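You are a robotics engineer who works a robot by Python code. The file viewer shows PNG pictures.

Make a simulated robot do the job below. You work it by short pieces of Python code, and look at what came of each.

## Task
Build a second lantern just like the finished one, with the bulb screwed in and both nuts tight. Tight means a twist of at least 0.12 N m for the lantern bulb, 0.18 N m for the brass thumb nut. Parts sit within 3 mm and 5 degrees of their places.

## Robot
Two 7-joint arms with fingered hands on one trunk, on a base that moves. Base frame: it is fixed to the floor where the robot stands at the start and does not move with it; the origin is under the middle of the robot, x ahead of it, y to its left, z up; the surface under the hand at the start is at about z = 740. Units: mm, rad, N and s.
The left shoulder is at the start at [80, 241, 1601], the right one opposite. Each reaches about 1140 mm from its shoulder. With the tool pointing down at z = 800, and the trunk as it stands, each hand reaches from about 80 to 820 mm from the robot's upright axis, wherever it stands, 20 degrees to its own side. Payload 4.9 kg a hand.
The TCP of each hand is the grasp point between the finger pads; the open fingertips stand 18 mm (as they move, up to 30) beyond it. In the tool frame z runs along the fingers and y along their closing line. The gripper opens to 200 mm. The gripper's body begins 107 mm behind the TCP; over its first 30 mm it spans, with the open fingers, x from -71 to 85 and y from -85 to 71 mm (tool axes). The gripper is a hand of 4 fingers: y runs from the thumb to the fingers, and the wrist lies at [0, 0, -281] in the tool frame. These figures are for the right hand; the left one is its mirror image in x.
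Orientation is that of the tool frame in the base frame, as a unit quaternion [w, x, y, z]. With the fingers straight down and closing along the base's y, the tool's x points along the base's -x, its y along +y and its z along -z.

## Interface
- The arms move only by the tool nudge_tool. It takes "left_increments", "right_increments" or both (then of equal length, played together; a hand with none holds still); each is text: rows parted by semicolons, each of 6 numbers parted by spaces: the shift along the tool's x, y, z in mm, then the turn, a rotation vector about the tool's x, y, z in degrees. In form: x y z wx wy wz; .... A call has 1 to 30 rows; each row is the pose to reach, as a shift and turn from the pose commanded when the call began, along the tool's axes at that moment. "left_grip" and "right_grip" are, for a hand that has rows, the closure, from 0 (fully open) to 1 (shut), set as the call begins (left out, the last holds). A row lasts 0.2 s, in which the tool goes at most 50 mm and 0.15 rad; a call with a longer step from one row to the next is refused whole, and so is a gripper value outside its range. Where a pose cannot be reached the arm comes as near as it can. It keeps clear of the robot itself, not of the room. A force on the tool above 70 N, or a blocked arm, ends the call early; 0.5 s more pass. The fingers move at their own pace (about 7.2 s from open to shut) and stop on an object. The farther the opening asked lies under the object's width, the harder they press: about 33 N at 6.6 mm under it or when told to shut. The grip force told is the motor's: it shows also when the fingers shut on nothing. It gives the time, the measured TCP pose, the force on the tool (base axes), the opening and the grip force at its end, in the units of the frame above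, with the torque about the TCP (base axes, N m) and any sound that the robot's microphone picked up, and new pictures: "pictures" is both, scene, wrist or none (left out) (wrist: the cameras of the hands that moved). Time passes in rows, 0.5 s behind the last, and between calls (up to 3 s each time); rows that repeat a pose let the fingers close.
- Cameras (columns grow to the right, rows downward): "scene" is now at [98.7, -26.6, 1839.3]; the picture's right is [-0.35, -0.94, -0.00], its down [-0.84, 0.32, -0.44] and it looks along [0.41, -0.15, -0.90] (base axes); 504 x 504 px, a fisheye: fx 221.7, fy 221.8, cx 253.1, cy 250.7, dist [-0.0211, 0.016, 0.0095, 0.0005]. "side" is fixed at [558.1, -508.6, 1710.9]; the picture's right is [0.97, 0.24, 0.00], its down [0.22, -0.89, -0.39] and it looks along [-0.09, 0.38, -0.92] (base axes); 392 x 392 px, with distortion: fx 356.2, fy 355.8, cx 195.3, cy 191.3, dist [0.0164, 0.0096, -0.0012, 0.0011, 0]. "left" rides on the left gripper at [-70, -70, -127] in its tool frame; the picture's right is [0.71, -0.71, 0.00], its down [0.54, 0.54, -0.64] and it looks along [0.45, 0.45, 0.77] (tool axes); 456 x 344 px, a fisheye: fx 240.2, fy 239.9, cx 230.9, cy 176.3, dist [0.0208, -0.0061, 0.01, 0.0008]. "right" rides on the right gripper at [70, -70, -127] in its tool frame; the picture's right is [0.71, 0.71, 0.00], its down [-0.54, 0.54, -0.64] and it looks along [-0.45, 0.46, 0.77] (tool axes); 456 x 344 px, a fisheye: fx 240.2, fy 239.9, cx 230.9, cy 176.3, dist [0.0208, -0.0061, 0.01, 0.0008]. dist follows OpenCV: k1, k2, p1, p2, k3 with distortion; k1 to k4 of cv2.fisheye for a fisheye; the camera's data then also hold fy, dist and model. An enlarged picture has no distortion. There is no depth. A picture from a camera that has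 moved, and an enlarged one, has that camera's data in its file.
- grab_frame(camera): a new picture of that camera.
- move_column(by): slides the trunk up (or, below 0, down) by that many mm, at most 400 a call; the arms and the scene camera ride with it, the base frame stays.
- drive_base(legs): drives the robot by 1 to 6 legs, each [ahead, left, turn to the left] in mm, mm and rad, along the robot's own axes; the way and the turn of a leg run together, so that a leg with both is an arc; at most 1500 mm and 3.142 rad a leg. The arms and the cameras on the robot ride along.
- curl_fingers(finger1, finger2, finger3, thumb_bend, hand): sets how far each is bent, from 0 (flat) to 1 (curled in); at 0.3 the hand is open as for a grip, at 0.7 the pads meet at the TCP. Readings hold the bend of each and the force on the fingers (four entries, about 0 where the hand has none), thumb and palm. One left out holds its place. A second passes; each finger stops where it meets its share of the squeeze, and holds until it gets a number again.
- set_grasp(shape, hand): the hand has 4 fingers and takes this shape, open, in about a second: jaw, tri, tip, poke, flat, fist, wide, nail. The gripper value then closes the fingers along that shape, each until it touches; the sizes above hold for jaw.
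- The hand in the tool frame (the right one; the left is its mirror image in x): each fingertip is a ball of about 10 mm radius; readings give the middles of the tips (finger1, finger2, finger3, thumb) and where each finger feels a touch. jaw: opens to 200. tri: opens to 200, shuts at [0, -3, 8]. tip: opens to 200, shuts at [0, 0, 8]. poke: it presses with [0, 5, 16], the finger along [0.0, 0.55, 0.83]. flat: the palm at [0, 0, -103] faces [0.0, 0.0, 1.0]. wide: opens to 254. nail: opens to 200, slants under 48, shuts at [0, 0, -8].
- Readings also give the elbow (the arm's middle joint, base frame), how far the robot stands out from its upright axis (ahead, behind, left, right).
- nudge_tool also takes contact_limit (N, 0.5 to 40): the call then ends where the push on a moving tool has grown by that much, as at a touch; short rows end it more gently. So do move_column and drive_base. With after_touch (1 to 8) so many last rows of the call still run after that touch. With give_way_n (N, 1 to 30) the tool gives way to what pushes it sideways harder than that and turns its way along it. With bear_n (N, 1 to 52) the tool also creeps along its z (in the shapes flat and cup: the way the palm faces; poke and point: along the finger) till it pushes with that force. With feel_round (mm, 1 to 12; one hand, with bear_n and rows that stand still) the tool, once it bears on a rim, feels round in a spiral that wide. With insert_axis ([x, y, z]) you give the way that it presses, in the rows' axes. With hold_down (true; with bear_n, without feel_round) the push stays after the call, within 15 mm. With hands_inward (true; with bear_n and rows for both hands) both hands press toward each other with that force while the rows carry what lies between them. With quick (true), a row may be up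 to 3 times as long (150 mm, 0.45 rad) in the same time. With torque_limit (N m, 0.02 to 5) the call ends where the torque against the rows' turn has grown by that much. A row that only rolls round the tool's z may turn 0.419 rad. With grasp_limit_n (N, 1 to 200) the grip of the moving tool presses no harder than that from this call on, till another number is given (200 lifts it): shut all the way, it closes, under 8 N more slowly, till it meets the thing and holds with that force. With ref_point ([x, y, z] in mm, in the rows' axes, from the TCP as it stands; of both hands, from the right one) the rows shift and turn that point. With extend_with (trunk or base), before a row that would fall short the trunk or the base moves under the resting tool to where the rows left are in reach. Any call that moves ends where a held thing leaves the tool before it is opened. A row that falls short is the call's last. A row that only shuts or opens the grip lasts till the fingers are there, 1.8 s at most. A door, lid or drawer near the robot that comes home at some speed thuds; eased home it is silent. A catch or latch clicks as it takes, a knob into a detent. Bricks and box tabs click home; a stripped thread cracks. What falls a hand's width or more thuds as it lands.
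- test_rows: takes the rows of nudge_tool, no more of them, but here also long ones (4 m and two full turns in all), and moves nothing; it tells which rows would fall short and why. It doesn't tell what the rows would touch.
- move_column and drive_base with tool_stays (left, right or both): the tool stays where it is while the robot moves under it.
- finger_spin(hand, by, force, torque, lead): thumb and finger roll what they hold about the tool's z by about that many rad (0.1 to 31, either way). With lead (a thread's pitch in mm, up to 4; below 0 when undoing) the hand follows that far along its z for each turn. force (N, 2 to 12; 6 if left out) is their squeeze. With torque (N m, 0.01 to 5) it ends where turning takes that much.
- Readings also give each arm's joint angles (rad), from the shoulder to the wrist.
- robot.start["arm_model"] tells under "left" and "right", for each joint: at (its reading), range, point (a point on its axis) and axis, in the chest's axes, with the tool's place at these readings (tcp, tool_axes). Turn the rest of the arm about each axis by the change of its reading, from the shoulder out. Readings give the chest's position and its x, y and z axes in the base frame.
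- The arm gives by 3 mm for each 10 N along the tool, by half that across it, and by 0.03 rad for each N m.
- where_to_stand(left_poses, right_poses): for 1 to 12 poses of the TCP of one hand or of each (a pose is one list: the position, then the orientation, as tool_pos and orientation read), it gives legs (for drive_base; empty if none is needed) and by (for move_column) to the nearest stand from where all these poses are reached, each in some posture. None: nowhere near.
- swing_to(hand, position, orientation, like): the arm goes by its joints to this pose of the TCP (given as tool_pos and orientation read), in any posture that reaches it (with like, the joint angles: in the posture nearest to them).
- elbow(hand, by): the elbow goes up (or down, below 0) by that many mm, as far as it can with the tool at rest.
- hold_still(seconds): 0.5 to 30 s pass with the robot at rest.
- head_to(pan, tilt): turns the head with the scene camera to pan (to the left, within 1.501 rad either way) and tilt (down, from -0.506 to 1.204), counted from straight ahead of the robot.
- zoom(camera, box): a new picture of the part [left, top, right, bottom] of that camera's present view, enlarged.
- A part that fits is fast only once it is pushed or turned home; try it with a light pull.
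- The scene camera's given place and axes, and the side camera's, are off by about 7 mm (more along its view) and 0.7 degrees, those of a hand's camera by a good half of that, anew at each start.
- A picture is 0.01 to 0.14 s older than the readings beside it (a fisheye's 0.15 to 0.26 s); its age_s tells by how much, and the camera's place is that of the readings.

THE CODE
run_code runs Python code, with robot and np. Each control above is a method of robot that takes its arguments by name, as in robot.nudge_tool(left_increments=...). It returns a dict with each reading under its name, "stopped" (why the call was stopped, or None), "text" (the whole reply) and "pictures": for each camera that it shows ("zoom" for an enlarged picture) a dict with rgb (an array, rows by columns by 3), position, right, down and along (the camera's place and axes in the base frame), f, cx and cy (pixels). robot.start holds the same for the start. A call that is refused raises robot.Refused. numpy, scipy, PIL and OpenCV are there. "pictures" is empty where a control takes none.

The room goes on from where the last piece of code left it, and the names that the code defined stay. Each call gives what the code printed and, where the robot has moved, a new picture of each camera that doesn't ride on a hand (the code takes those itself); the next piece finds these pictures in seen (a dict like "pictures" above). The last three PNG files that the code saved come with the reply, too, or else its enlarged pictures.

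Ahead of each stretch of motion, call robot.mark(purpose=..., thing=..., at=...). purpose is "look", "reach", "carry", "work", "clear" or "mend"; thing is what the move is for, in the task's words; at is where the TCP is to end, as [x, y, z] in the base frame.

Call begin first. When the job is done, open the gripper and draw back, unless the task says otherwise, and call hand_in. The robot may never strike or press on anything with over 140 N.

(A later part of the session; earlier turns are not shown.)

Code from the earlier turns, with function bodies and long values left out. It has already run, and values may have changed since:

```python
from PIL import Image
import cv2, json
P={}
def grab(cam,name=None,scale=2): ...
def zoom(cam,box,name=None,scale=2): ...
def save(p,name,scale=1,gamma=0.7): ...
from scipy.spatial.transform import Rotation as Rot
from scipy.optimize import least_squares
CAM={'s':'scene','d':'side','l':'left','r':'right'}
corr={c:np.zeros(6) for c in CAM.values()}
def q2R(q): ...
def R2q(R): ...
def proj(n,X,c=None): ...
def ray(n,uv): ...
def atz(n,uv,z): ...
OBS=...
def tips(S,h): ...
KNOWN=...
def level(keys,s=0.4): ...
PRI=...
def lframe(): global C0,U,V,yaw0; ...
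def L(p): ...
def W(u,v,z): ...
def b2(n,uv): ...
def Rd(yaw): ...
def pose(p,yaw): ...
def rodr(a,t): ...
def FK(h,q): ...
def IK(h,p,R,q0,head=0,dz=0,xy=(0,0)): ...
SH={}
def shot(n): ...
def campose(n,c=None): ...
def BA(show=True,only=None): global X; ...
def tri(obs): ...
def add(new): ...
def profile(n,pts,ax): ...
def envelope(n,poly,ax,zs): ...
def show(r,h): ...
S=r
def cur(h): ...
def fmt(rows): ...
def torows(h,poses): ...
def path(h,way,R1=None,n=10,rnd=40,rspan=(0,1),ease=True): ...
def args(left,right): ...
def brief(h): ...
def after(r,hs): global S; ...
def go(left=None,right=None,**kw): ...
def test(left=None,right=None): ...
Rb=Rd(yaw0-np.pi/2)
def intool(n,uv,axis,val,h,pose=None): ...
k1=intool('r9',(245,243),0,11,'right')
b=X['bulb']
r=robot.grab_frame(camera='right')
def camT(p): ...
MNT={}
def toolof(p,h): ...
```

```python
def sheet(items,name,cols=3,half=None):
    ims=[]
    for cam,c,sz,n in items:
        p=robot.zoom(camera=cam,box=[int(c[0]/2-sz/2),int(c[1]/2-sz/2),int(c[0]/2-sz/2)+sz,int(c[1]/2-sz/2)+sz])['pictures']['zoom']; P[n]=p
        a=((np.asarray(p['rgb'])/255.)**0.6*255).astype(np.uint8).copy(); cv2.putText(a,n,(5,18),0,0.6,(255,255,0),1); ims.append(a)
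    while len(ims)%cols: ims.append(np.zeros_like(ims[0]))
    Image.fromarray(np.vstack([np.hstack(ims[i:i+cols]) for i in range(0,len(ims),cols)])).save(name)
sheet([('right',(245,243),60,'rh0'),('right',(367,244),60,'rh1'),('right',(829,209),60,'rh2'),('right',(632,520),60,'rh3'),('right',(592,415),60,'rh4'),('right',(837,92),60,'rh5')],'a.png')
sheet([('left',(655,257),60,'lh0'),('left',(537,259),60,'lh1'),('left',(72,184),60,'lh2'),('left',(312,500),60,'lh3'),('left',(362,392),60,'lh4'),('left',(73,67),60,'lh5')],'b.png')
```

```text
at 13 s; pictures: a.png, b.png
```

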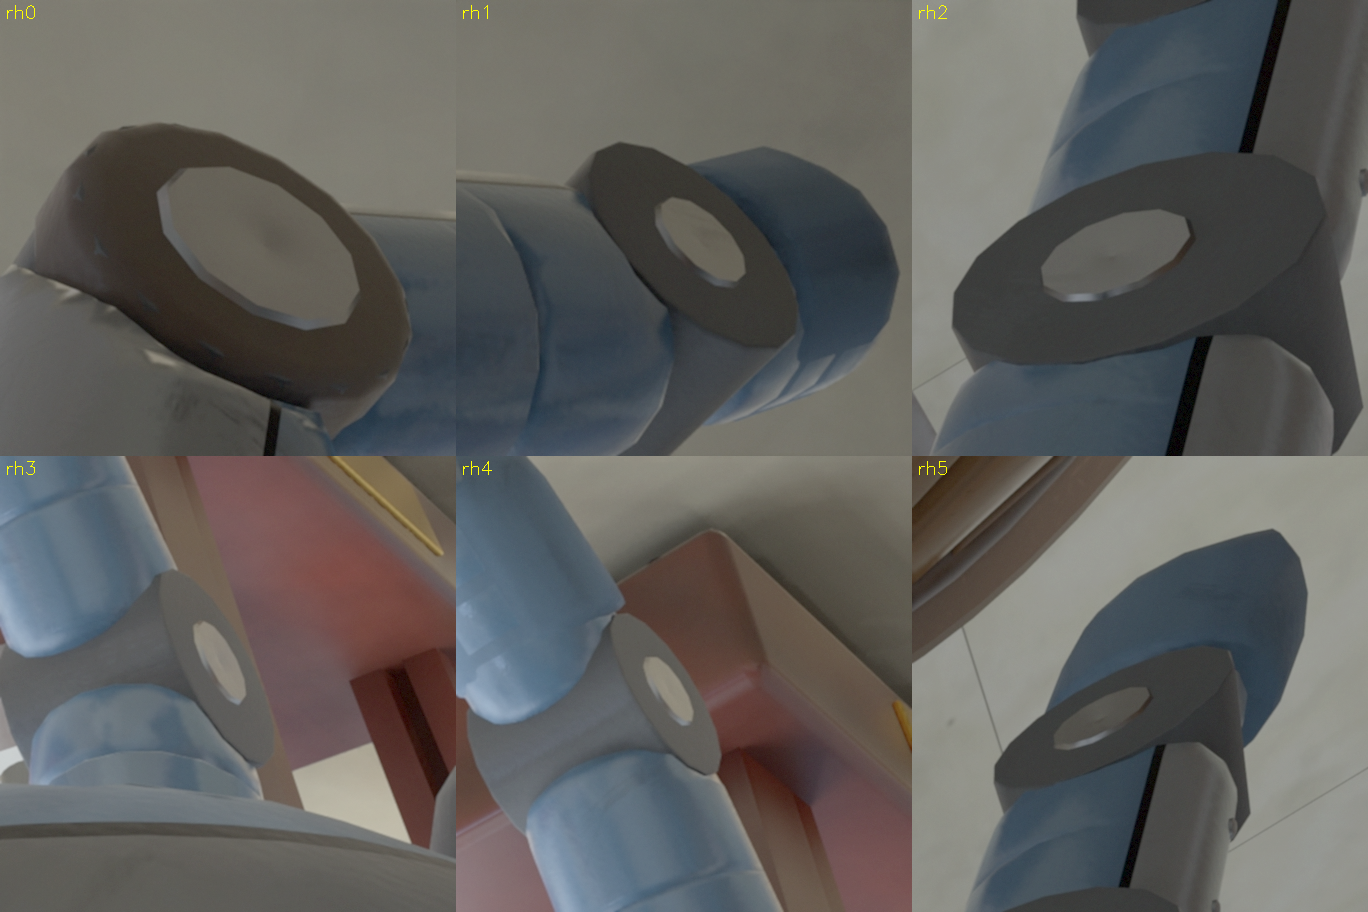

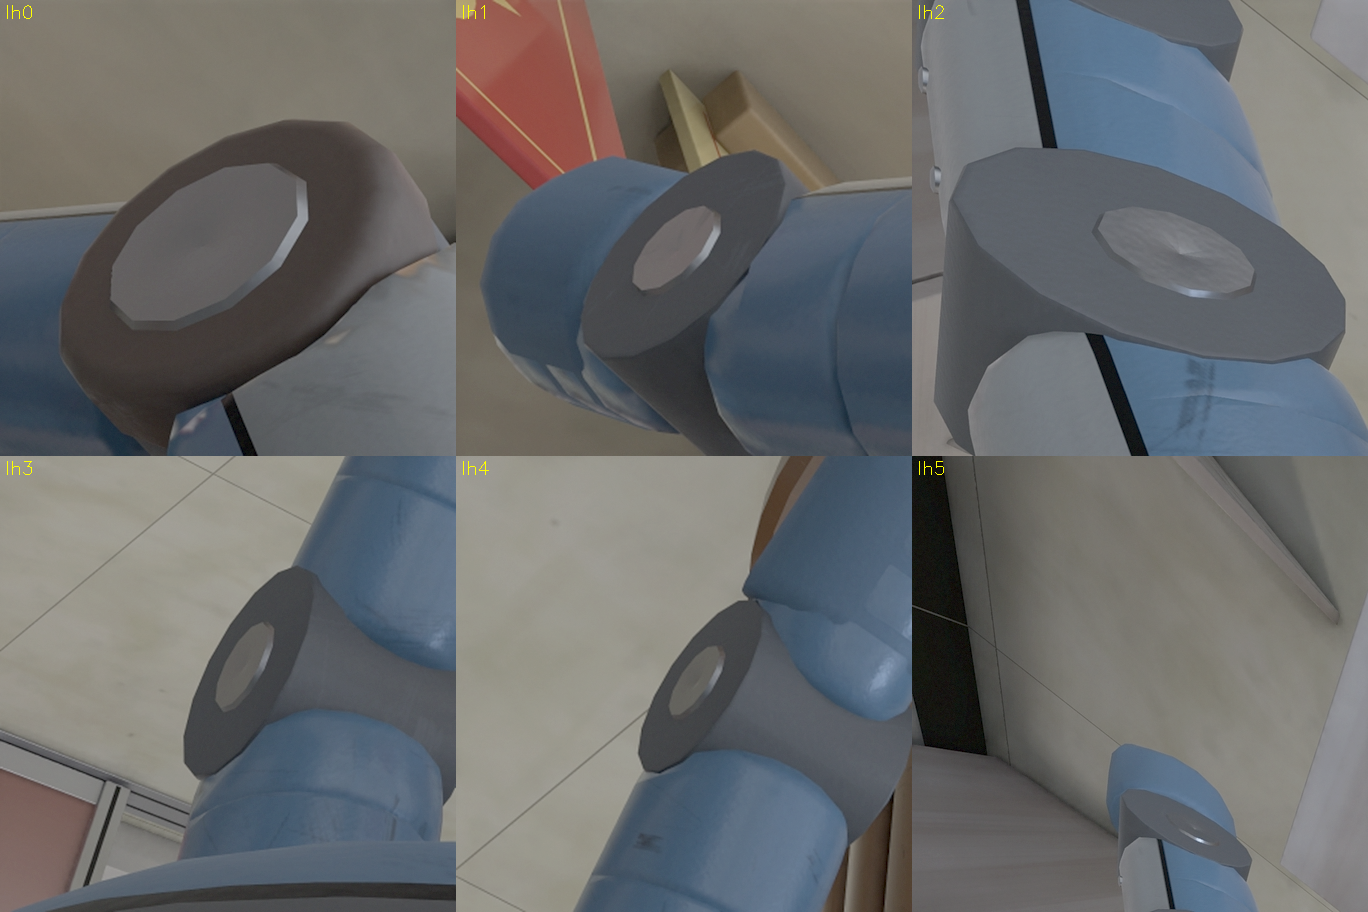

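```python
def nominal(h,a=0.7):
    sg=1 if h=='right' else -1; k=np.sqrt(.5)
    al=np.array([-sg*k*np.sin(a),k*np.sin(a),np.cos(a)]); ri=np.array([k,sg*k,0]); return np.array([70.*sg,-70,-127]),np.array([ri,np.cross(al,ri),al]).T
chk={'right':[('r0',[603.9,-552.5,1064.5],[-0.001,0,1,-0.001]),('r3',[411.7,-707.3,1063.7],[-0.001,0.151,0.989,0.001]),('r8',[182.9,-797.8,1064.1],[-0.001,0.297,0.955,0.001]),('r13',S['right_tool_pos'],S['right_orientation'])],
'left':[('l0',[661.9,42.6,1057.7],[-0.001,0,1,0]),('l3',[643.5,-156.3,1058.6],[-0.001,0.15,0.989,0]),('l7',[569.4,-341.2,1058.7],[0,0.298,0.955,0.002]),('lh0',S['left_tool_pos'],S['left_orientation'])]}
for h in chk:
    MNT[h]=nominal(h)
    for n,p0,q in chk[h]:
        t,R=camT(P[n]); R0=q2R(q); print(n,R0.T@(t-p0),np.degrees(Rot.from_matrix(MNT[h][1].T@R0.T@R).as_rotvec()))
def projT(n,Xt,c=None):
    h=CAM[n[0]]; c=corr[h] if c is None else c; t,R=MNT[h]; t=t+R@c[:3]; R=R@Rot.from_rotvec(c[3:]).as_matrix(); p=P[n]
    x=(np.atleast_2d(Xt)-t)@R; return (np.c_[p['f']*x[:,0]/x[:,2]+p['cx'],p['f']*x[:,1]/x[:,2]+p['cy']]*2+0.5).squeeze()
def rayT(n,uv):
    h=CAM[n[0]]; c=corr[h]; t,R=MNT[h]; t=t+R@c[:3]; R=R@Rot.from_rotvec(c[3:]).as_matrix()
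    _,d=ray(n,uv); return t,R@campose(n)[1].T@d
def atT(n,uv,axis,val):
    t,d=rayT(n,uv); return t+d*(val-t[axis])/d[axis]
def n2(u,v): return (2*u+.5,2*v+.5)
HUB=[('rh0',n2(268,240),'th','Rm'),('rh1',n2(248,238),'th','Rd'),('rh2',n2(206,250),'f1','Fm'),('rh3',n2(222,205),'f2','Rm'),('rh4',n2(214,234),'f2','Rd'),('rh5',n2(191,258),'f1','Fd'),
('lh0',n2(201,242),'th','Lm'),('lh1',n2(217,246),'th','Ld'),('lh2',n2(266,248),'f1','Fm'),('lh3',n2(242,209),'f2','Lm'),('lh4',n2(239,224),'f2','Ld'),('lh5',n2(278,369),'f1','Fd'),
('r2',(562,637),'f2','Od'),('r1',(407,763),'f1','Om'),('r1',(329,588),'f1','Od'),('r6',(230,549),'th','Om'),('r6',(292,369),'th','Od'),('l1',(302,829),'th','Om'),('l4',(769,535),'th','Om'),('l4',(652,278),'th','Od')]
EXTRA={'Rm':[12,75,-47],'Rd':[10,50,-14],'Fm':[12,97,-58],'Fd':[10,125,-27],'Lm':[12,66,-45],'Ld':[10,37,-14],'Om':[12,90,-53],'Od':[10,103,-16],'hubA':[12,12,10]}
for k,v in EXTRA.items(): X[k]=np.array(v,float); OBS[k]={}
def hubres(D,pr=False):
    r=[]; A=D['hubA']
    for n,uv,f,k in HUB:
        sg=1 if n[0]=='r' else -1; a=A[2] if k[1]=='d' else (A[1] if f=='th' else A[0]); _,rr,z=D[k]
        p={'th':[sg*a,-rr,z],'f2':[sg*a,rr,z],'f1':[sg*rr,-a,z]}[f]
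        e=(projT(n,p,D['_C'][CAM[n[0]]])-uv)/(2*P[n]['f'])
        if pr: print(n,k,e*1000)
        r+=list(e/0.003)
    r+=[D[k][0]-EXTRA[k][0] for k in EXTRA if k!='hubA']+[(A[0]-A[1])/1.0]
    l1=[np.linalg.norm((D[c+'m']-D[c+'d'])[1:]) for c in 'RFLO']; r+=list((l1-np.mean(l1))/0.05)
    l2=[np.linalg.norm(D[c+'d'][1:]-t) for c,t in zip('RFLO',[(35.6,8.2),(144.5,-12.2),(21.6,8.3),(109.7,7.9)])]; r+=list((l2-np.mean(l2))/0.4)
    return r
def BA(show=True,only=None):
    global X
    names=list(OBS); cams=list(corr)
    shots=sorted({shot(n) for k in names for n in OBS[k] if n[0]!='d'}|{shot(a[0]) for a in KNOWN if a[0][0]!='d'})
    o=24+6*len(shots)
    x0=np.r_[np.concatenate([corr[c] for c in cams]),np.concatenate([SH.get(s,np.zeros(6)) for s in shots]),np.concatenate([X[k] if k in X else tri(OBS[k]) for k in names])]
    by={}
    for i,k in enumerate(names):
        for n,uv in OBS[k].items(): by.setdefault(n,[]).append((i,uv[0],uv[1],uv[2] if len(uv)>2 else 1.3))
    KX=np.array([a[2] for a in KNOWN])
    for j,(n,uv,Xk,s) in enumerate(KNOWN): by.setdefault(n,[]).append((len(names)+j,uv[0],uv[1],s))
    by={n:(shot(n),np.array(l)) for n,l in by.items()}
    def res(x):
        C={c:x[6*i:6*i+6] for i,c in enumerate(cams)}; Z={s:x[24+6*i:30+6*i] for i,s in enumerate(shots)}; Y=np.vstack([x[o:].reshape(-1,3),KX]); r=[]
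        for c in cams:
            s=1 if c in('scene','side') else 0.55
            r+=list(C[c][:3]/(np.array([4,4,6])*s))+list(C[c][3:]/(np.radians(0.45)*s))
        for s in shots: r+=list(Z[s][:3]/0.7)+list(Z[s][3:]/0.0015)
        for n,(sh,l) in by.items():
            e=(np.atleast_2d(proj(n,Y[l[:,0].astype(int)],C[CAM[n[0]]]+Z.get(sh,0)))-l[:,1:3])/l[:,3:4]; r+=list(e.ravel())
        D=dict(zip(names,Y)); D['_C']=C
        for f in PRI: r+=list(np.atleast_1d(f(D)))
        return np.array(r)
    s=least_squares(res,x0,x_scale='jac',loss='soft_l1',f_scale=1.5,max_nfev=12)
    for i,c in enumerate(cams): corr[c]=s.x[6*i:6*i+6]
    for i,sh in enumerate(shots): SH[sh]=s.x[24+6*i:30+6*i]
    X=dict(zip(names,s.x[o:].reshape(-1,3)))
    if show:
        print('rms',np.sqrt(np.mean(s.fun**2)))
        for c in cams: print(c,corr[c][:3],np.degrees(corr[c][3:]))
        for k in (only or []): print(k,X[k],{n:np.round(proj(n,X[k])-uv[:2],1).tolist() for n,uv in OBS[k].items()})
PRI.append(hubres)
import time; t0=time.time()
BA(only=['sock','bulb','mNL']+list(EXTRA)); lframe(); print(time.time()-t0,C0,np.degrees(yaw0))
hubres({**X,'_C':corr},True)
def toolBA(n):
    h=CAM[n[0]]; c=corr[h]; t,R=MNT[h]; t=t+R@c[:3]; R=R@Rot.from_rotvec(c[3:]).as_matrix(); tw,Rw=campose(n); Rt=Rw@R.T; return tw-Rt@t,Rt
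p,R=toolBA('r14'); print('tool',L(p),'bulb',L(X['bulb']),'tip in tool',R.T@(X['bulb']-p),'reading',L(cur('right')[0]))
```

```text
r0 [  70.05  -71.15 -126.02] [-0.08  0.07  0.05]
r3 [  69.47  -71.08 -126.46] [ 0.02  0.09 -0.04]
r8 [  69.98  -70.39 -124.92] [ 0.15 -0.07  0.09]
r13 [  67.22  -69.43 -125.53] [ 0.04 -0.01  0.01]
l0 [ -68.74  -69.2  -127.74] [ 0.12 -0.07 -0.07]
l3 [ -70.44  -68.87 -128.32] [ 0.06 -0.14 -0.09]
l7 [ -70.13  -69.33 -127.95] [0.13 0.13 0.09]
lh0 [ -71.01  -70.22 -127.22] [ 0.05  0.01 -0.19]
rms 2.5288737290820764
scene [ 0.23 -7.7  -4.8 ] [-0.33 -0.48  0.1 ]
side [3.48 3.72 0.69] [-0.26  0.21  0.21]
left [-1.87  1.16  3.63] [-0.21  0.    0.22]
right [-1.89 -0.56 -1.33] [-0.11 -0.19 -0.58]
sock [ 491.56 -221.57  801.63] {'s1': [0.8, -0.2], 'd0': [0.7, 0.7], 'l1': [0.3, -0.9], 'l6': [-0.0, 0.5], 's9': [0.5, 1.0], 'l8': [-0.3, 0.1]}
bulb [ 321.52 -263.16  829.25] {'s9': [0.0, -0.4], 'd4': [-0.1, -0.6], 's6': [0.6, -0.2], 'l9': [0.3, -0.7], 'r10': [0.1, -0.1], 'r14': [0.9, 0.3]}
mNL [688.73 128.93 747.27] {'d1': [-3.1, -0.5], 'l2': [-0.8, -3.8], 'l5': [0.9, -1.0], 'l12': [-1.3, 0.1]}
Rm [ 12.    74.37 -46.52] {}
Rd [ 10.    49.68 -14.01] {}
Fm [ 12.    99.13 -58.62] {}
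Fd [ 10.   126.99 -28.79] {}
Lm [ 12.    63.45 -44.07] {}
Ld [ 10.    36.59 -13.32] {}
Om [ 12.    94.17 -54.48] {}
Od [ 10.   107.41 -15.84] {}
hubA [ 9.73 10.21 10.08] {}
1.9365906715393066 [ 491.56 -221.25    0.  ] 37.481666976427405
rh0 Rm [-6.64  5.8 ]
rh1 Rd [-4.25 -1.74]
rh2 Fm [-20.58  -0.14]
rh3 Rm [-2.32  5.79]
rh4 Rd [-15.56   6.1 ]
rh5 Fd [-9.33 -3.16]
lh0 Lm [16.77  1.91]
lh1 Ld [6.58 1.79]
lh2 Fm [109.74  27.28]
lh3 Lm [-0.83  9.9 ]
lh4 Ld [14.74 11.2 ]
lh5 Fd [91.61 36.52]
r2 Od [-1.11 -3.77]
r1 Om [-3.53 -7.55]
r1 Od [-0.12 -8.09]
r6 Om [-8.21 -5.67]
r6 Od [ 4.12 -2.97]
l1 Om [19.05 -1.4 ]
l4 Om [19.98 -3.72]
l4 Od [ 1.51 -2.61]
tool [-163.64  -66.01  798.23] bulb [-160.44  -70.21  829.25] tip in tool [  4.18   2.98 -31.04] reading [-164.01  -68.87  799.2 ]
at 13 s; pictures: none, as the robot has not moved
```

```python
ks=list(EXTRA)
def f(x,pr=False):
    D={k:x[12+3*i:15+3*i] for i,k in enumerate(ks)}; D['_C']={'left':x[:6],'right':x[6:12]}
    r=hubres(D,pr)
    for c in (x[:6],x[6:12]): r+=list(c[:3]/np.array([2.5,2.5,4]))+list(c[3:]/np.radians(0.3))
    return np.array(r)
s=least_squares(f,np.r_[corr['left'],corr['right'],np.concatenate([X[k] for k in ks])],x_scale='jac')
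print(s.x[:3],np.degrees(s.x[3:6]),s.x[6:9],np.degrees(s.x[9:12])); print(s.x[12:].reshape(-1,3)); print(f(s.x,True)[40:])
```

```text
[0.27 3.02 6.02] [-0.31  0.28 -0.18] [-3.04  2.13 -0.98] [ 0.26  0.07 -0.24]
[[ 12.    73.6  -46.55]
 [ 10.    49.31 -16.13]
 [ 12.    98.66 -60.43]
 [ 10.   125.26 -32.04]
 [ 12.    61.95 -44.17]
 [ 10.    36.19 -15.01]
 [ 12.    92.44 -55.64]
 [ 10.   105.61 -19.03]
 [  7.8    8.79   9.17]]
rh0 Rm [-1.64  0.1 ]
rh1 Rd [-6.26 -1.59]
rh2 Fm [ 7.14 -3.53]
rh3 Rm [-9.62 -3.29]
rh4 Rd [-15.2    6.43]
rh5 Fd [ 0.91 -1.03]
lh0 Lm [-6.38 -1.7 ]
lh1 Ld [-7.36 -4.22]
lh2 Fm [5.32 5.32]
lh3 Lm [-11.66   0.6 ]
lh4 Ld [-3.05  6.95]
lh5 Fd [ 2.13 -2.12]
r2 Od [-0.69 -0.73]
r1 Om [-2.97 -1.22]
r1 Od [ 3.65 -2.64]
r6 Om [4.84 2.82]
r6 Od [3.72 6.95]
l1 Om [3.42 1.62]
l4 Om [ 4.35 -0.7 ]
l4 Od [-0.5  -5.55]
[ 0.    0.    0.    0.    0.    0.    0.    0.   -0.99  0.22 -0.12  0.05 -0.15  0.89  0.15 -0.2  -0.83  0.11  1.21  1.51 -1.04  0.94 -0.6  -1.22  0.85 -0.25
  0.87  0.24 -0.8 ]
at 13 s; pictures: none, as the robot has not moved
```

```python
hubC={'left':s.x[:6].copy(),'right':s.x[6:12].copy()}
def img2(n,gamma=0.7):
    a=((np.asarray(P[n]['rgb'])/255.)**gamma*255).astype(np.uint8); return cv2.resize(a,None,fx=2,fy=2,interpolation=cv2.INTER_CUBIC)
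def poly(a,uv,col,closed=True): cv2.polylines(a,[np.round(np.atleast_2d(uv)*16).astype(np.int32)],closed,col,1,cv2.LINE_AA,4)
def ball(n,c,rad,cc=None):
    h=CAM[n[0]]; d=np.array(c)-MNT[h][0]; d/=np.linalg.norm(d); e1=np.cross(d,[0,0,1.]); e1/=np.linalg.norm(e1); e2=np.cross(d,e1); a=np.linspace(0,2*np.pi,40)[:,None]
    return projT(n,np.array(c)+rad*(np.cos(a)*e1+np.sin(a)*e2),cc)
a=img2('r14')
for cc,col in((corr['right'],(255,0,0)),(hubC['right'],(0,255,0))):
    for y in(-35.6,35.6): poly(a,ball('r14',[0,y,8.2],10,cc),col)
Image.fromarray(a).save('a.png')
a=img2('l12')
for cc,col in((corr['left'],(255,0,0)),(hubC['left'],(0,255,0))):
    for y in(-21.6,21.6): poly(a,ball('l12',[0,y,8.2],10,cc),col)
Image.fromarray(a).save('b.png')
old=corr['right'].copy(); print(atT('r14',(504,677.5),2,-31)); corr['right']=hubC['right']; print(atT('r14',(504,677.5),2,-31),rayT('r14',(504,677.5))); corr['right']=old; print(rayT('r14',(504,677.5)))
```

```text
[  4.12   2.92 -31.  ]
[  1.94   4.34 -31.  ] (array([  67.14,  -71.45, -129.12]), array([-0.47,  0.54,  0.7 ]))
(array([  69.58,  -72.25, -127.66]), array([-0.47,  0.54,  0.7 ]))
at 13 s; pictures: a.png, b.png
```

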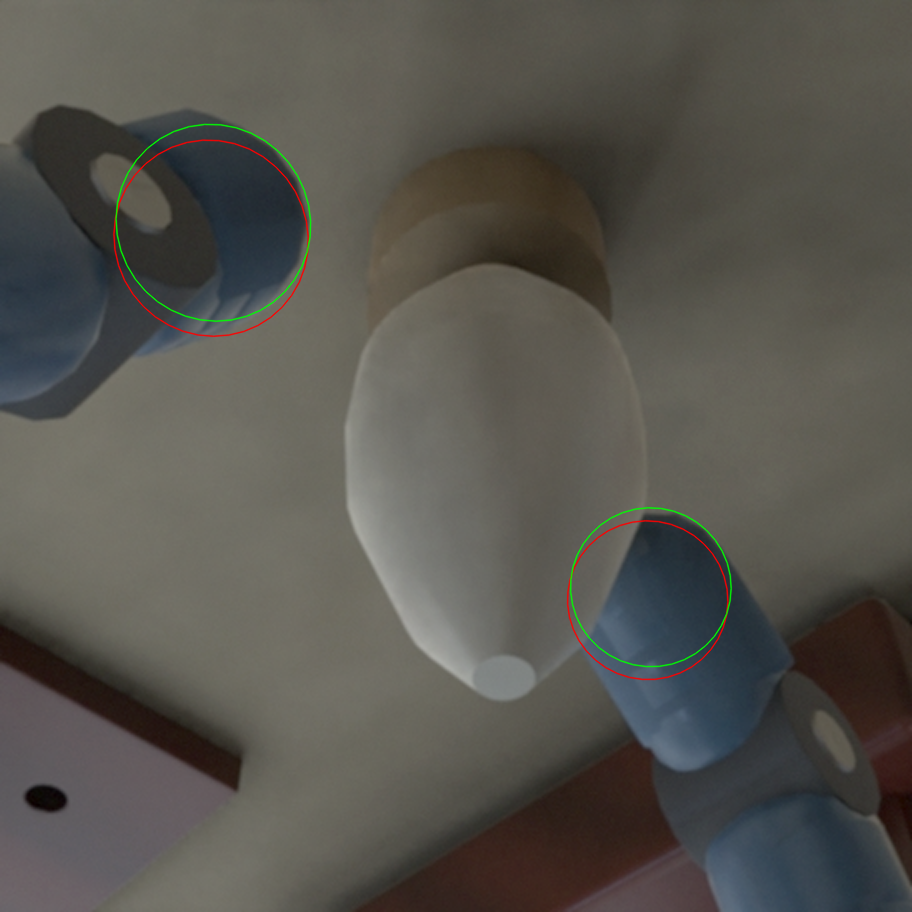

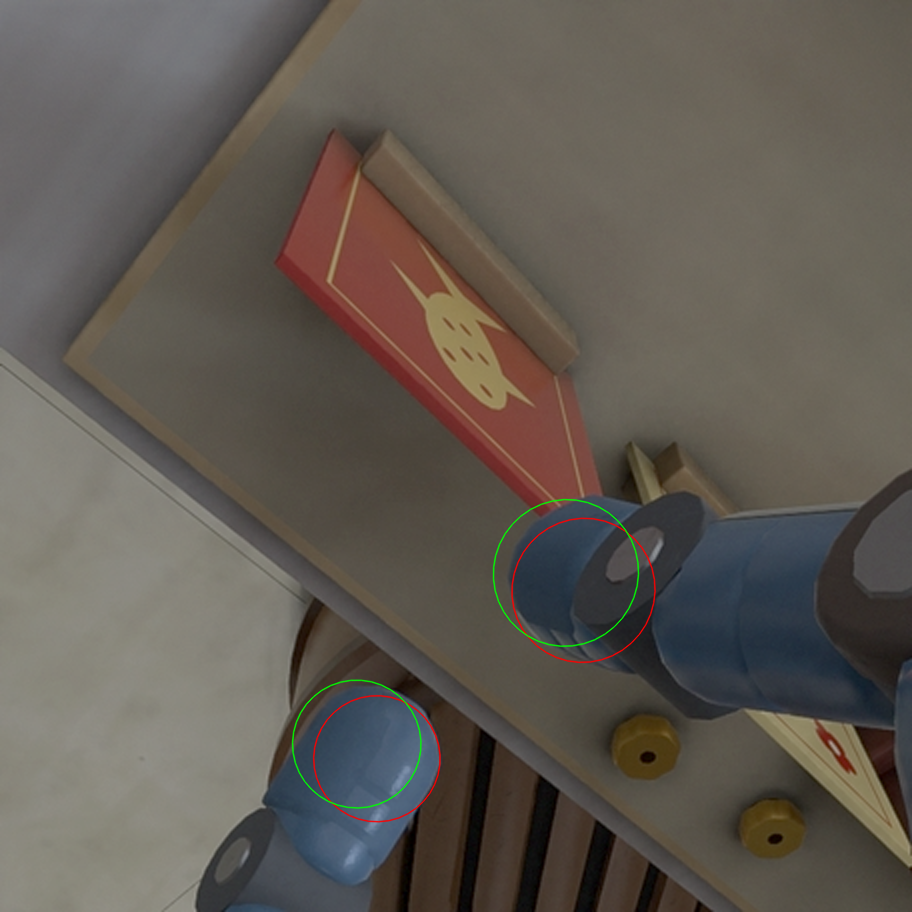

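```python
PRI.remove(hubres)
for k in EXTRA: OBS.pop(k); X.pop(k)
BA(only=['sock','bulb']); lframe()
CMD={}
def rd(h): return np.array(S[h+'_tool_pos'],float), q2R(S[h+'_orientation'])
def blend(A,B,w): return A[0]+w*(B[0]-A[0]), A[1]@Rot.from_rotvec(w*Rot.from_matrix(A[1].T@B[1]).as_rotvec()).as_matrix()
CMD['right']=blend(rd('right'),toolBA('r14'),0.5); CMD['left']=blend(rd('left'),toolBA('l12'),0.5)
def cur(h): return CMD[h]
def pstr(p,R):
    z=R[:,2]; y=R[:,1]; return 'L %s yaw %.2f lean %s'%(L(p),np.degrees(np.arctan2(-y[0],y[1])-yaw0),np.degrees([z@U,z@V]))
def Lv(f): f=np.array(f); return np.array([f@U,f@V,f[2]])
def brief(h):
    print(h,'read',pstr(*rd(h)),'| cmd',pstr(*CMD[h]))
    print('   F',Lv(S[h+'_force']),'M',Lv(S[h+'_moment']),'w',S[h+'_width'],'gf',S[h+'_finger_force'],S[h+'_finger forces'],'tips',S[h+'_fingertips'][1],S[h+'_fingertips'][3],'q',np.array(S[h+'_joint angles']))
def after(r,hs):
    global S; S=r; print('t',r['time_s'],'stopped',r['stopped'])
    for h in hs: brief(h)
    for k in r:
        if k not in robot.start and 'joints allow' not in k: print('  *',k,r[k])
    ks=tuple(r.keys())
    for ln in r['text'].split('\n'):
        if not ln.startswith(ks): print('  >',ln)
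    return r
def go(left=None,right=None,w=0.0,**kw):
    global S
    r=robot.nudge_tool(**args(left,right),**kw); S=r; hs=[]
    for h,v in(('left',left),('right',right)):
        if v is not None:
            hs.append(h)
            CMD[h]=rd(h) if (r['stopped'] or 'bear_n' in kw or 'give_way_n' in kw) else blend((np.array(v[-1][0]),v[-1][1]),rd(h),w)
    return after(r,hs)
def look(h,name,w=0.3):
    p=grab(h,name); t=toolof(p,h); print(h,'cam',pstr(*t)); CMD[h]=blend(CMD[h],t,w)
def mark(purpose,thing,at): robot.mark(purpose=purpose,thing=thing,at=[round(float(a),1) for a in at])
p,R=cur('right'); tgt=p+R@[2.8,3.4,-2]; print(L(p),L(tgt),L(X['bulb']))
Rb=Rd(yaw0-np.pi/2)
mark('reach','lantern bulb',tgt)
r=go(right=[(tgt,Rb)]*5,right_grip=1,grasp_limit_n=9,w=0.3)
zoom('right',[165,95,305,235],'r15')
```

```text
rms 0.6631931542624038
scene [ 0.39 -7.71 -4.91] [-0.33 -0.49  0.14]
side [3.16 3.72 0.56] [-0.24  0.23  0.24]
left [-1.73  1.18  2.85] [-0.22 -0.04  0.25]
right [-1.19  0.11 -2.53] [-0.11 -0.18 -0.54]
sock [ 491.46 -221.47  802.32] {'s1': [0.8, -0.2], 'd0': [0.6, 0.7], 'l1': [0.2, -0.9], 'l6': [-0.1, 0.5], 's9': [0.6, 1.0], 'l8': [-0.0, 0.1]}
bulb [ 321.51 -262.88  829.91] {'s9': [-0.1, -0.4], 'd4': [-0.0, -0.8], 's6': [0.4, -0.3], 'l9': [0.2, -0.7], 'r10': [-0.0, 0.1], 'r14': [0.3, -0.1]}
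[-164.01  -67.11  798.53] [-160.59  -69.9   800.5 ] [-160.3   -70.23  829.91]
t 14.1 stopped None
right read L [-161.87  -71.16  800.6 ] yaw -90.16 lean [0.15 0.05] | cmd L [-160.97  -70.27  800.53] yaw -90.05 lean [0.05 0.02]
   F [0.96 0.23 0.1 ] M [ 0.01 -0.02  0.02] w 30.4 gf 9.1 [0.0, 7.9, 0.1, 0.0, 7.9, 0.0] tips [-0.9, 24.1, 7.8] [-0.5, -25.9, 7.4] q [ 1.12  0.4  -2.13  1.64  0.34 -1.42 -0.26]
  * left_mean force [-0.09, -0.09, -0.16]
  * right_mean force [-0.23, -0.03, 0.49]
  * right_touch [None, [-0.3, 17.3, 8.0], None, [-0.7, -18.4, 7.1]]
at 14 s; pictures: scene, side, r15.png
```

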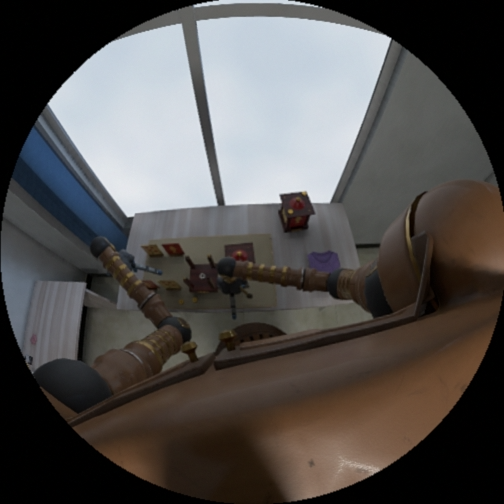

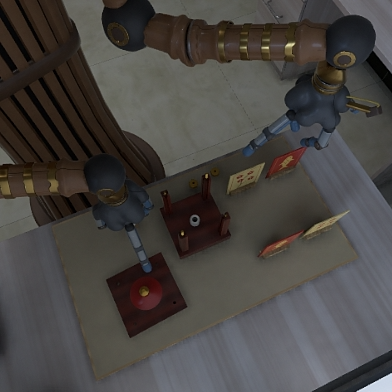

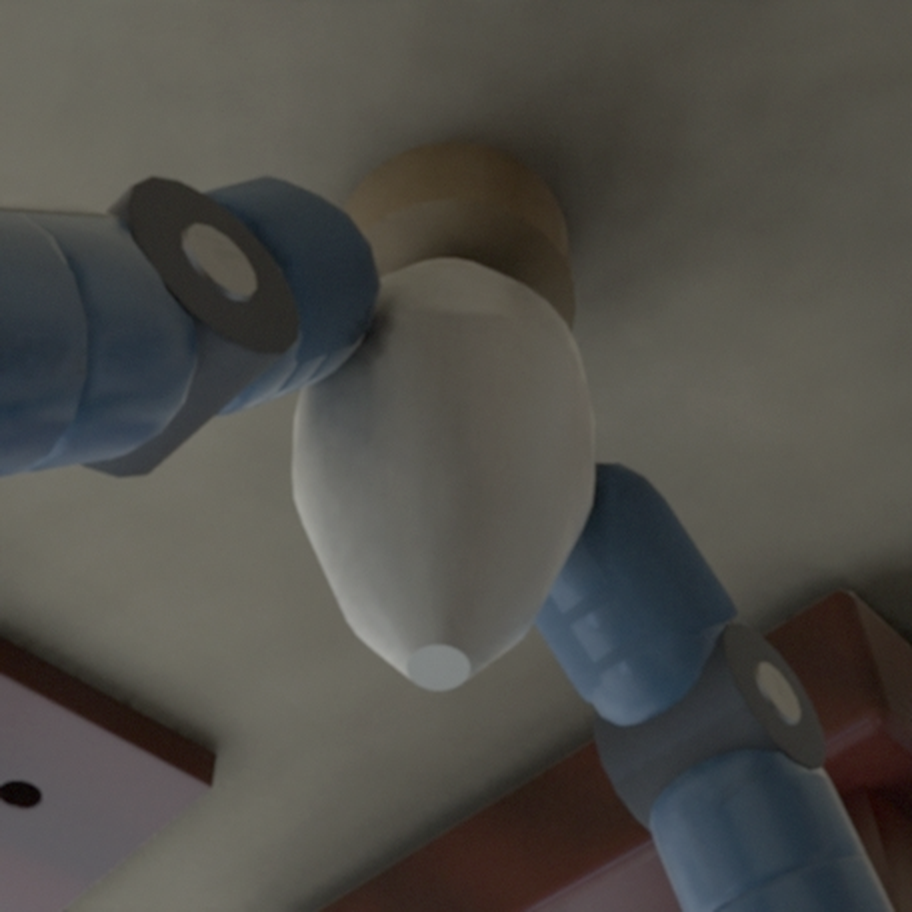

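```python
print('tip in tool',atT('r15',(439,667),2,-29.4), pstr(*toolof(P['r15'],'right')))
p,R=cur('right')
mark('carry','lantern bulb',W(0,0,855))
r=go(right=path('right',[p+[0,0,62],W(-158,0,905),W(0,0,905),W(0,0,866)],Rb,n=18,rnd=35),w=0.2)
look('right','r16'); zoom('right',[165,95,305,235],'r17'); zoom('side',[150,170,250,270],'d6')
print(proj('r17',X['sock']))
```

```text
tip in tool [ -0.7    0.09 -29.4 ] L [-160.66  -70.5   799.65] yaw -90.08 lean [ 0.16 -0.04]
t 18.3 stopped None
right read L [  2.6   -2.54 868.4 ] yaw -90.16 lean [0.05 0.1 ] | cmd L [  0.52  -0.51 866.48] yaw -90.03 lean [0.01 0.02]
   F [ 0.29 -0.54 -0.1 ] M [ 0.01  0.02 -0.01] w 30.1 gf 9.3 [0.0, 7.9, 0.0, 0.0, 8.0, 0.1] tips [-0.9, 24.1, 7.8] [-0.5, -25.9, 7.4] q [ 0.21  0.5  -1.33  1.38  0.48 -1.51 -0.2 ]
  * right_touch [None, [0.2, 17.2, 7.8], None, [0.2, -17.8, 6.4]]
right cam L [  1.25  -1.78 866.72] yaw -90.12 lean [-0.07 -0.  ]
[427.4  204.74]
at 18 s; pictures: scene, side, r16.png, r17.png, d6.png
```

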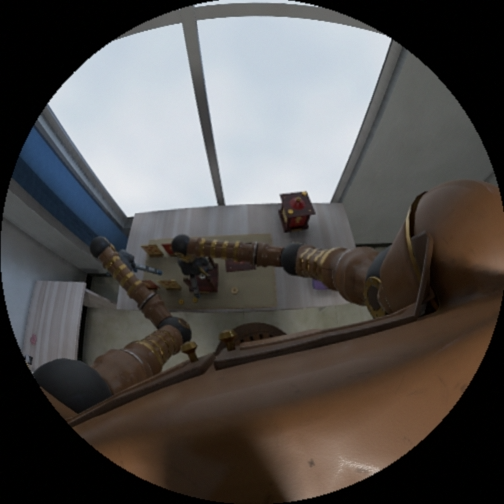

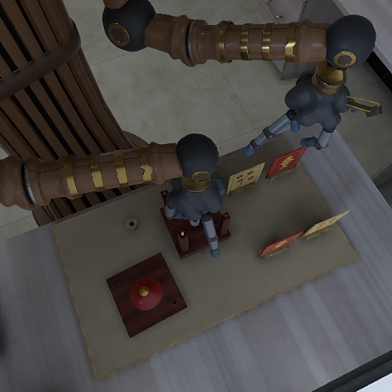

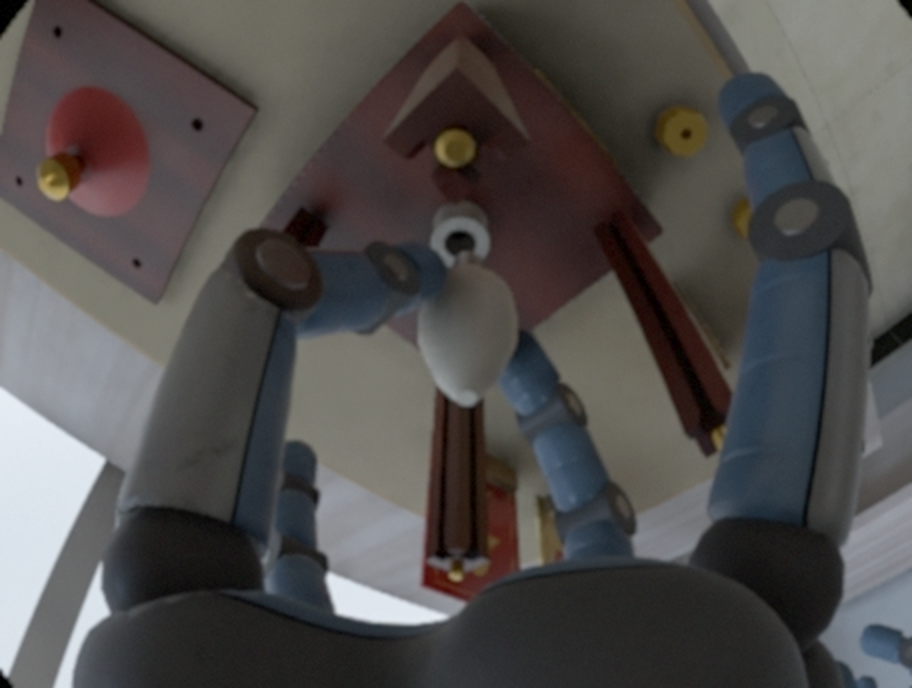

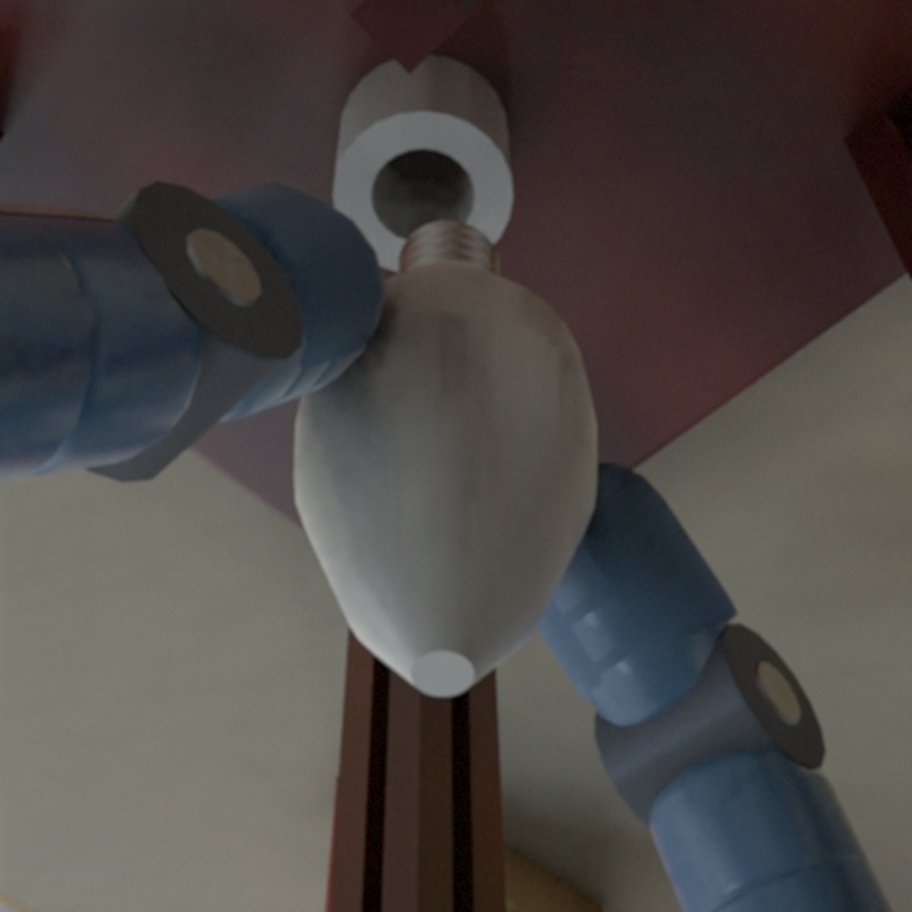

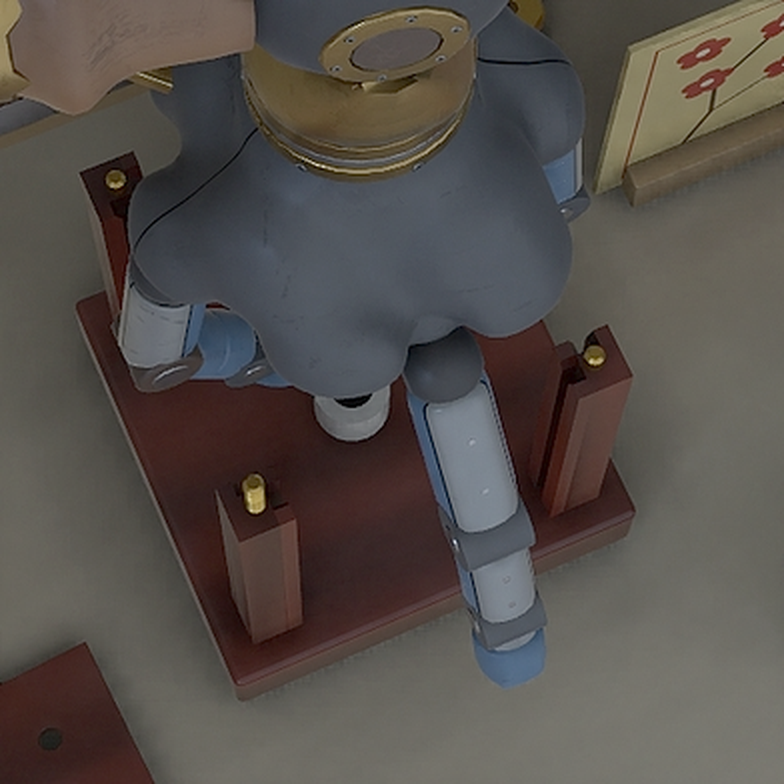

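```python
print(S['right_fingertips'],S['right_bend'],S['left_fingertips'])
zoom('right',[207,98,257,148],'r18'); grab('left','l15'); zoom('scene',[185,260,225,300],'s12')
print(proj('l15',X['sock']))
```

```text
[[116.0, 1.2, 6.0], [-0.9, 24.1, 7.8], [-116.4, 0.0, 6.3], [-0.5, -25.9, 7.4]] [0.26, 0.64, 0.26, 0.63] [[-144.8, -0.3, -12.7], [0.1, 20.6, 8.6], [145.3, 0.5, -12.7], [0.8, -22.0, 8.4]]
[729.18 373.66]
at 18 s; pictures: r18.png, l15.png, s12.png
```

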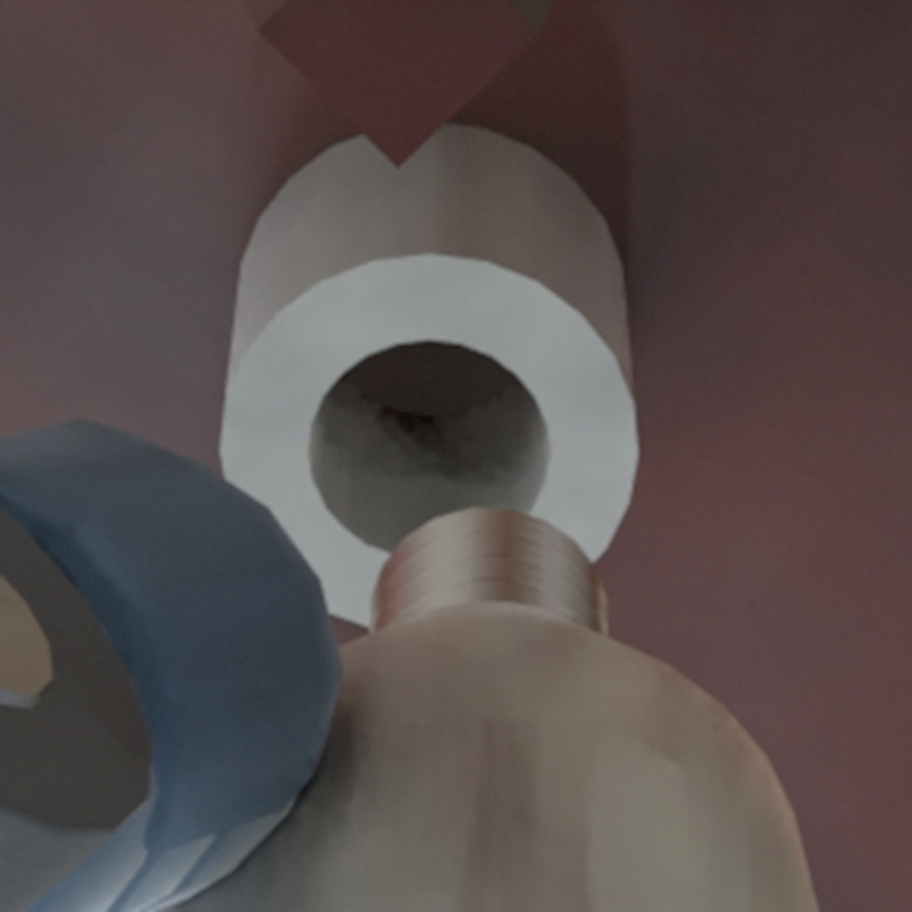

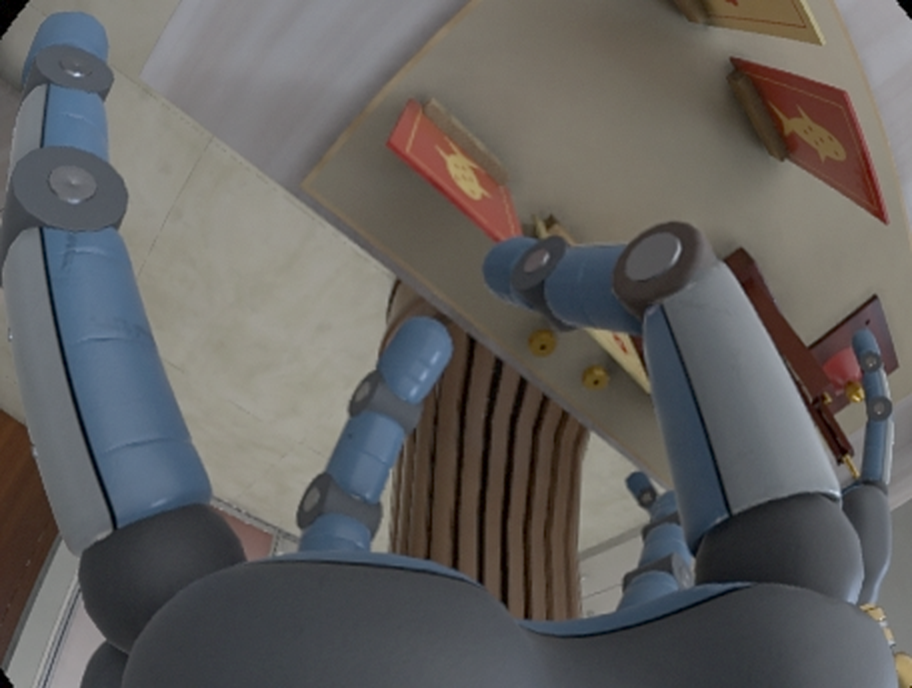

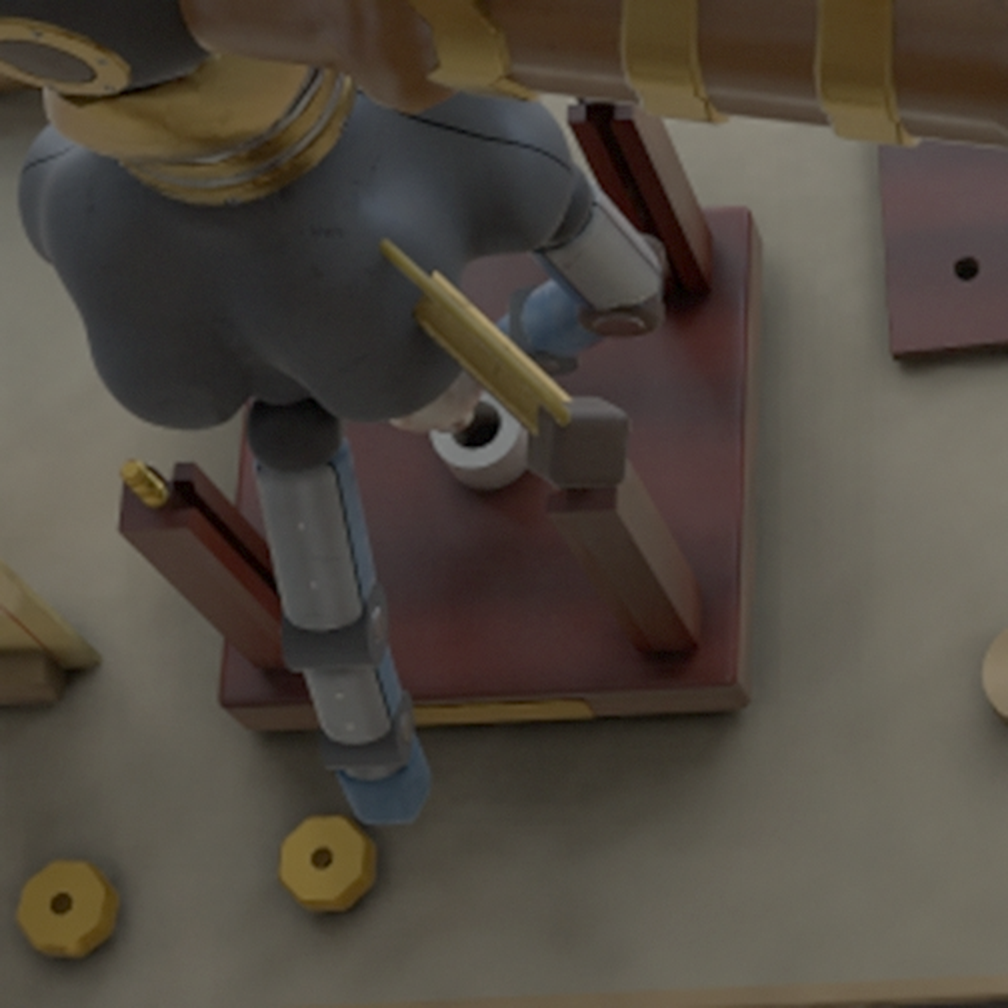

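```python
add({'sock':{'r18':(430,448),'s12':(479,427)},'NR':{'r16':(455,149)},'nut2':{'r16':(686,133),'s12':(322,858)},'nut1':{'s12':(62,903)},'hNL':{'r16':(197,124),'s12':(966,269)},'hFL':{'r16':(137,263)},'hNR':{'r16':(58,32)},'hFR':{'r16':(19,181)},'FL':{'r16':(456,578)},'NL':{'s12':(132,472)}})
BA(only=['sock','NR','FL','nut2','hNL']); lframe(); print(C0,np.degrees(yaw0))
p,R=toolBA('r18'); print(pstr(p,R),'| cmd',pstr(*CMD['right'])); sT=R.T@(X['sock']-p); print('socket in tool',sT,'hole r',np.linalg.norm(atT('r18',(549,450),2,sT[2])-sT))
def circ(c,rad,n=48):
    a=np.linspace(0,2*np.pi,n); return np.array(c)+np.c_[rad*np.cos(a),rad*np.sin(a),0*a]
edge=[(385,570),(405,543),(440,518),(486,506),(535,517),(572,545),(592,572)]
for zb in (50,52):
    E=np.array([atT('r18',e,2,zb) for e in edge])[:,:2]
    s=least_squares(lambda x:np.linalg.norm(E-x[:2],axis=1)-x[2],[0,0,7]); print(zb,s.x)
print('tip',atT('r17',(442.5,673.5),2,-29.4),'mid',atT('r17',(447,452),2,8))
a=img2('s12')
for z in(52,48,44,40): poly(a,proj('s12',p+circ([s.x[0],s.x[1],z],6.8)@R.T),(0,255,0))
Image.fromarray(a[330:530,370:570]).resize((800,800),Image.BICUBIC).save('a.png')
```

```text
sock {'r18': array([ 9.2 , 23.37]), 's12': array([ 0.87, -3.72])}
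NR {'r16': array([3.18, 6.96])}
nut2 {'r16': array([2.14, 3.64]), 's12': array([ 5.01, -0.87])}
nut1 {'s12': array([ 4.89, -0.39])}
hNL {'r16': array([2.88, 2.45]), 's12': array([ 3.98, -0.93])}
hFL {'r16': array([2.37, 1.72])}
hNR {'r16': array([1.89, 0.83])}
hFR {'r16': array([2.71, 1.31])}
FL {'r16': array([ 3.31, -0.15])}
NL {'s12': array([ 4.87, -1.71])}
rms 0.6650428641967339
scene [ 0.44 -7.75 -4.78] [-0.33 -0.48  0.13]
side [3.15 3.72 0.61] [-0.24  0.23  0.25]
left [-1.72  1.17  2.86] [-0.22 -0.04  0.25]
right [-1.17  0.14 -2.34] [-0.11 -0.18 -0.53]
sock [ 491.25 -221.38  801.93] {'s1': [0.7, 0.7], 'd0': [0.1, 0.7], 'l1': [-0.3, -0.5], 'l6': [-0.4, 0.8], 's9': [0.7, 1.6], 'l8': [0.4, -0.2], 'r18': [-0.4, 0.0], 's12': [-2.5, -1.4]}
NR [ 414.38 -211.    918.89] {'s1': [-0.5, -0.4], 'd0': [-0.2, -0.3], 'l1': [1.2, 0.4], 's9': [1.0, 0.6], 'l8': [-0.3, 0.4], 'r16': [-0.1, 0.2]}
FL [ 568.6  -231.51  919.65] {'s1': [-0.4, 0.3], 'd0': [-0.1, -0.5], 'l1': [2.8, 0.1], 's2': [1.2, 0.8], 'l6': [-0.1, -0.9], 's9': [-0.5, -0.9], 'l8': [0.9, 1.9], 'l13': [-1.5, -1.3], 'r16': [1.8, -0.7]}
nut2 [ 457.67 -101.71  762.53] {'s1': [0.1, 0.3], 'd0': [0.2, 1.2], 'l1': [-0.4, 0.7], 'l2': [-0.5, -0.3], 'l4': [-0.4, 0.2], 's9': [0.5, -0.1], 'l8': [-0.8, 0.3], 'r11': [-0.2, -0.2], 'l12': [0.3, 1.0], 'r16': [1.5, 1.2], 's12': [0.7, 0.3]}
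hNL [ 418.1  -353.52  756.16] {'s3': [-0.0, 0.5], 'd2': [-0.2, 0.2], 's9': [0.7, 0.2], 'r4': [0.2, -0.5], 'l10': [-0.8, -0.3], 'r14': [0.0, 0.4], 'r16': [0.8, 0.5], 's12': [0.4, 0.4]}
[ 491.47 -221.2     0.  ] 37.43239705579031
L [  2.44  -1.37 866.56] yaw -90.10 lean [ 0. -0.] | cmd L [  0.74  -0.88 866.55] yaw -90.05 lean [-0.01  0.01]
socket in tool [-1.4  -2.72 64.62] hole r 7.439400957559721
50 [-0.79  1.79  6.5 ]
52 [-1.58  2.61  6.57]
tip [ -1.07   1.01 -29.4 ] mid [-1.7   2.37  8.  ]
at 18 s; pictures: a.png
```

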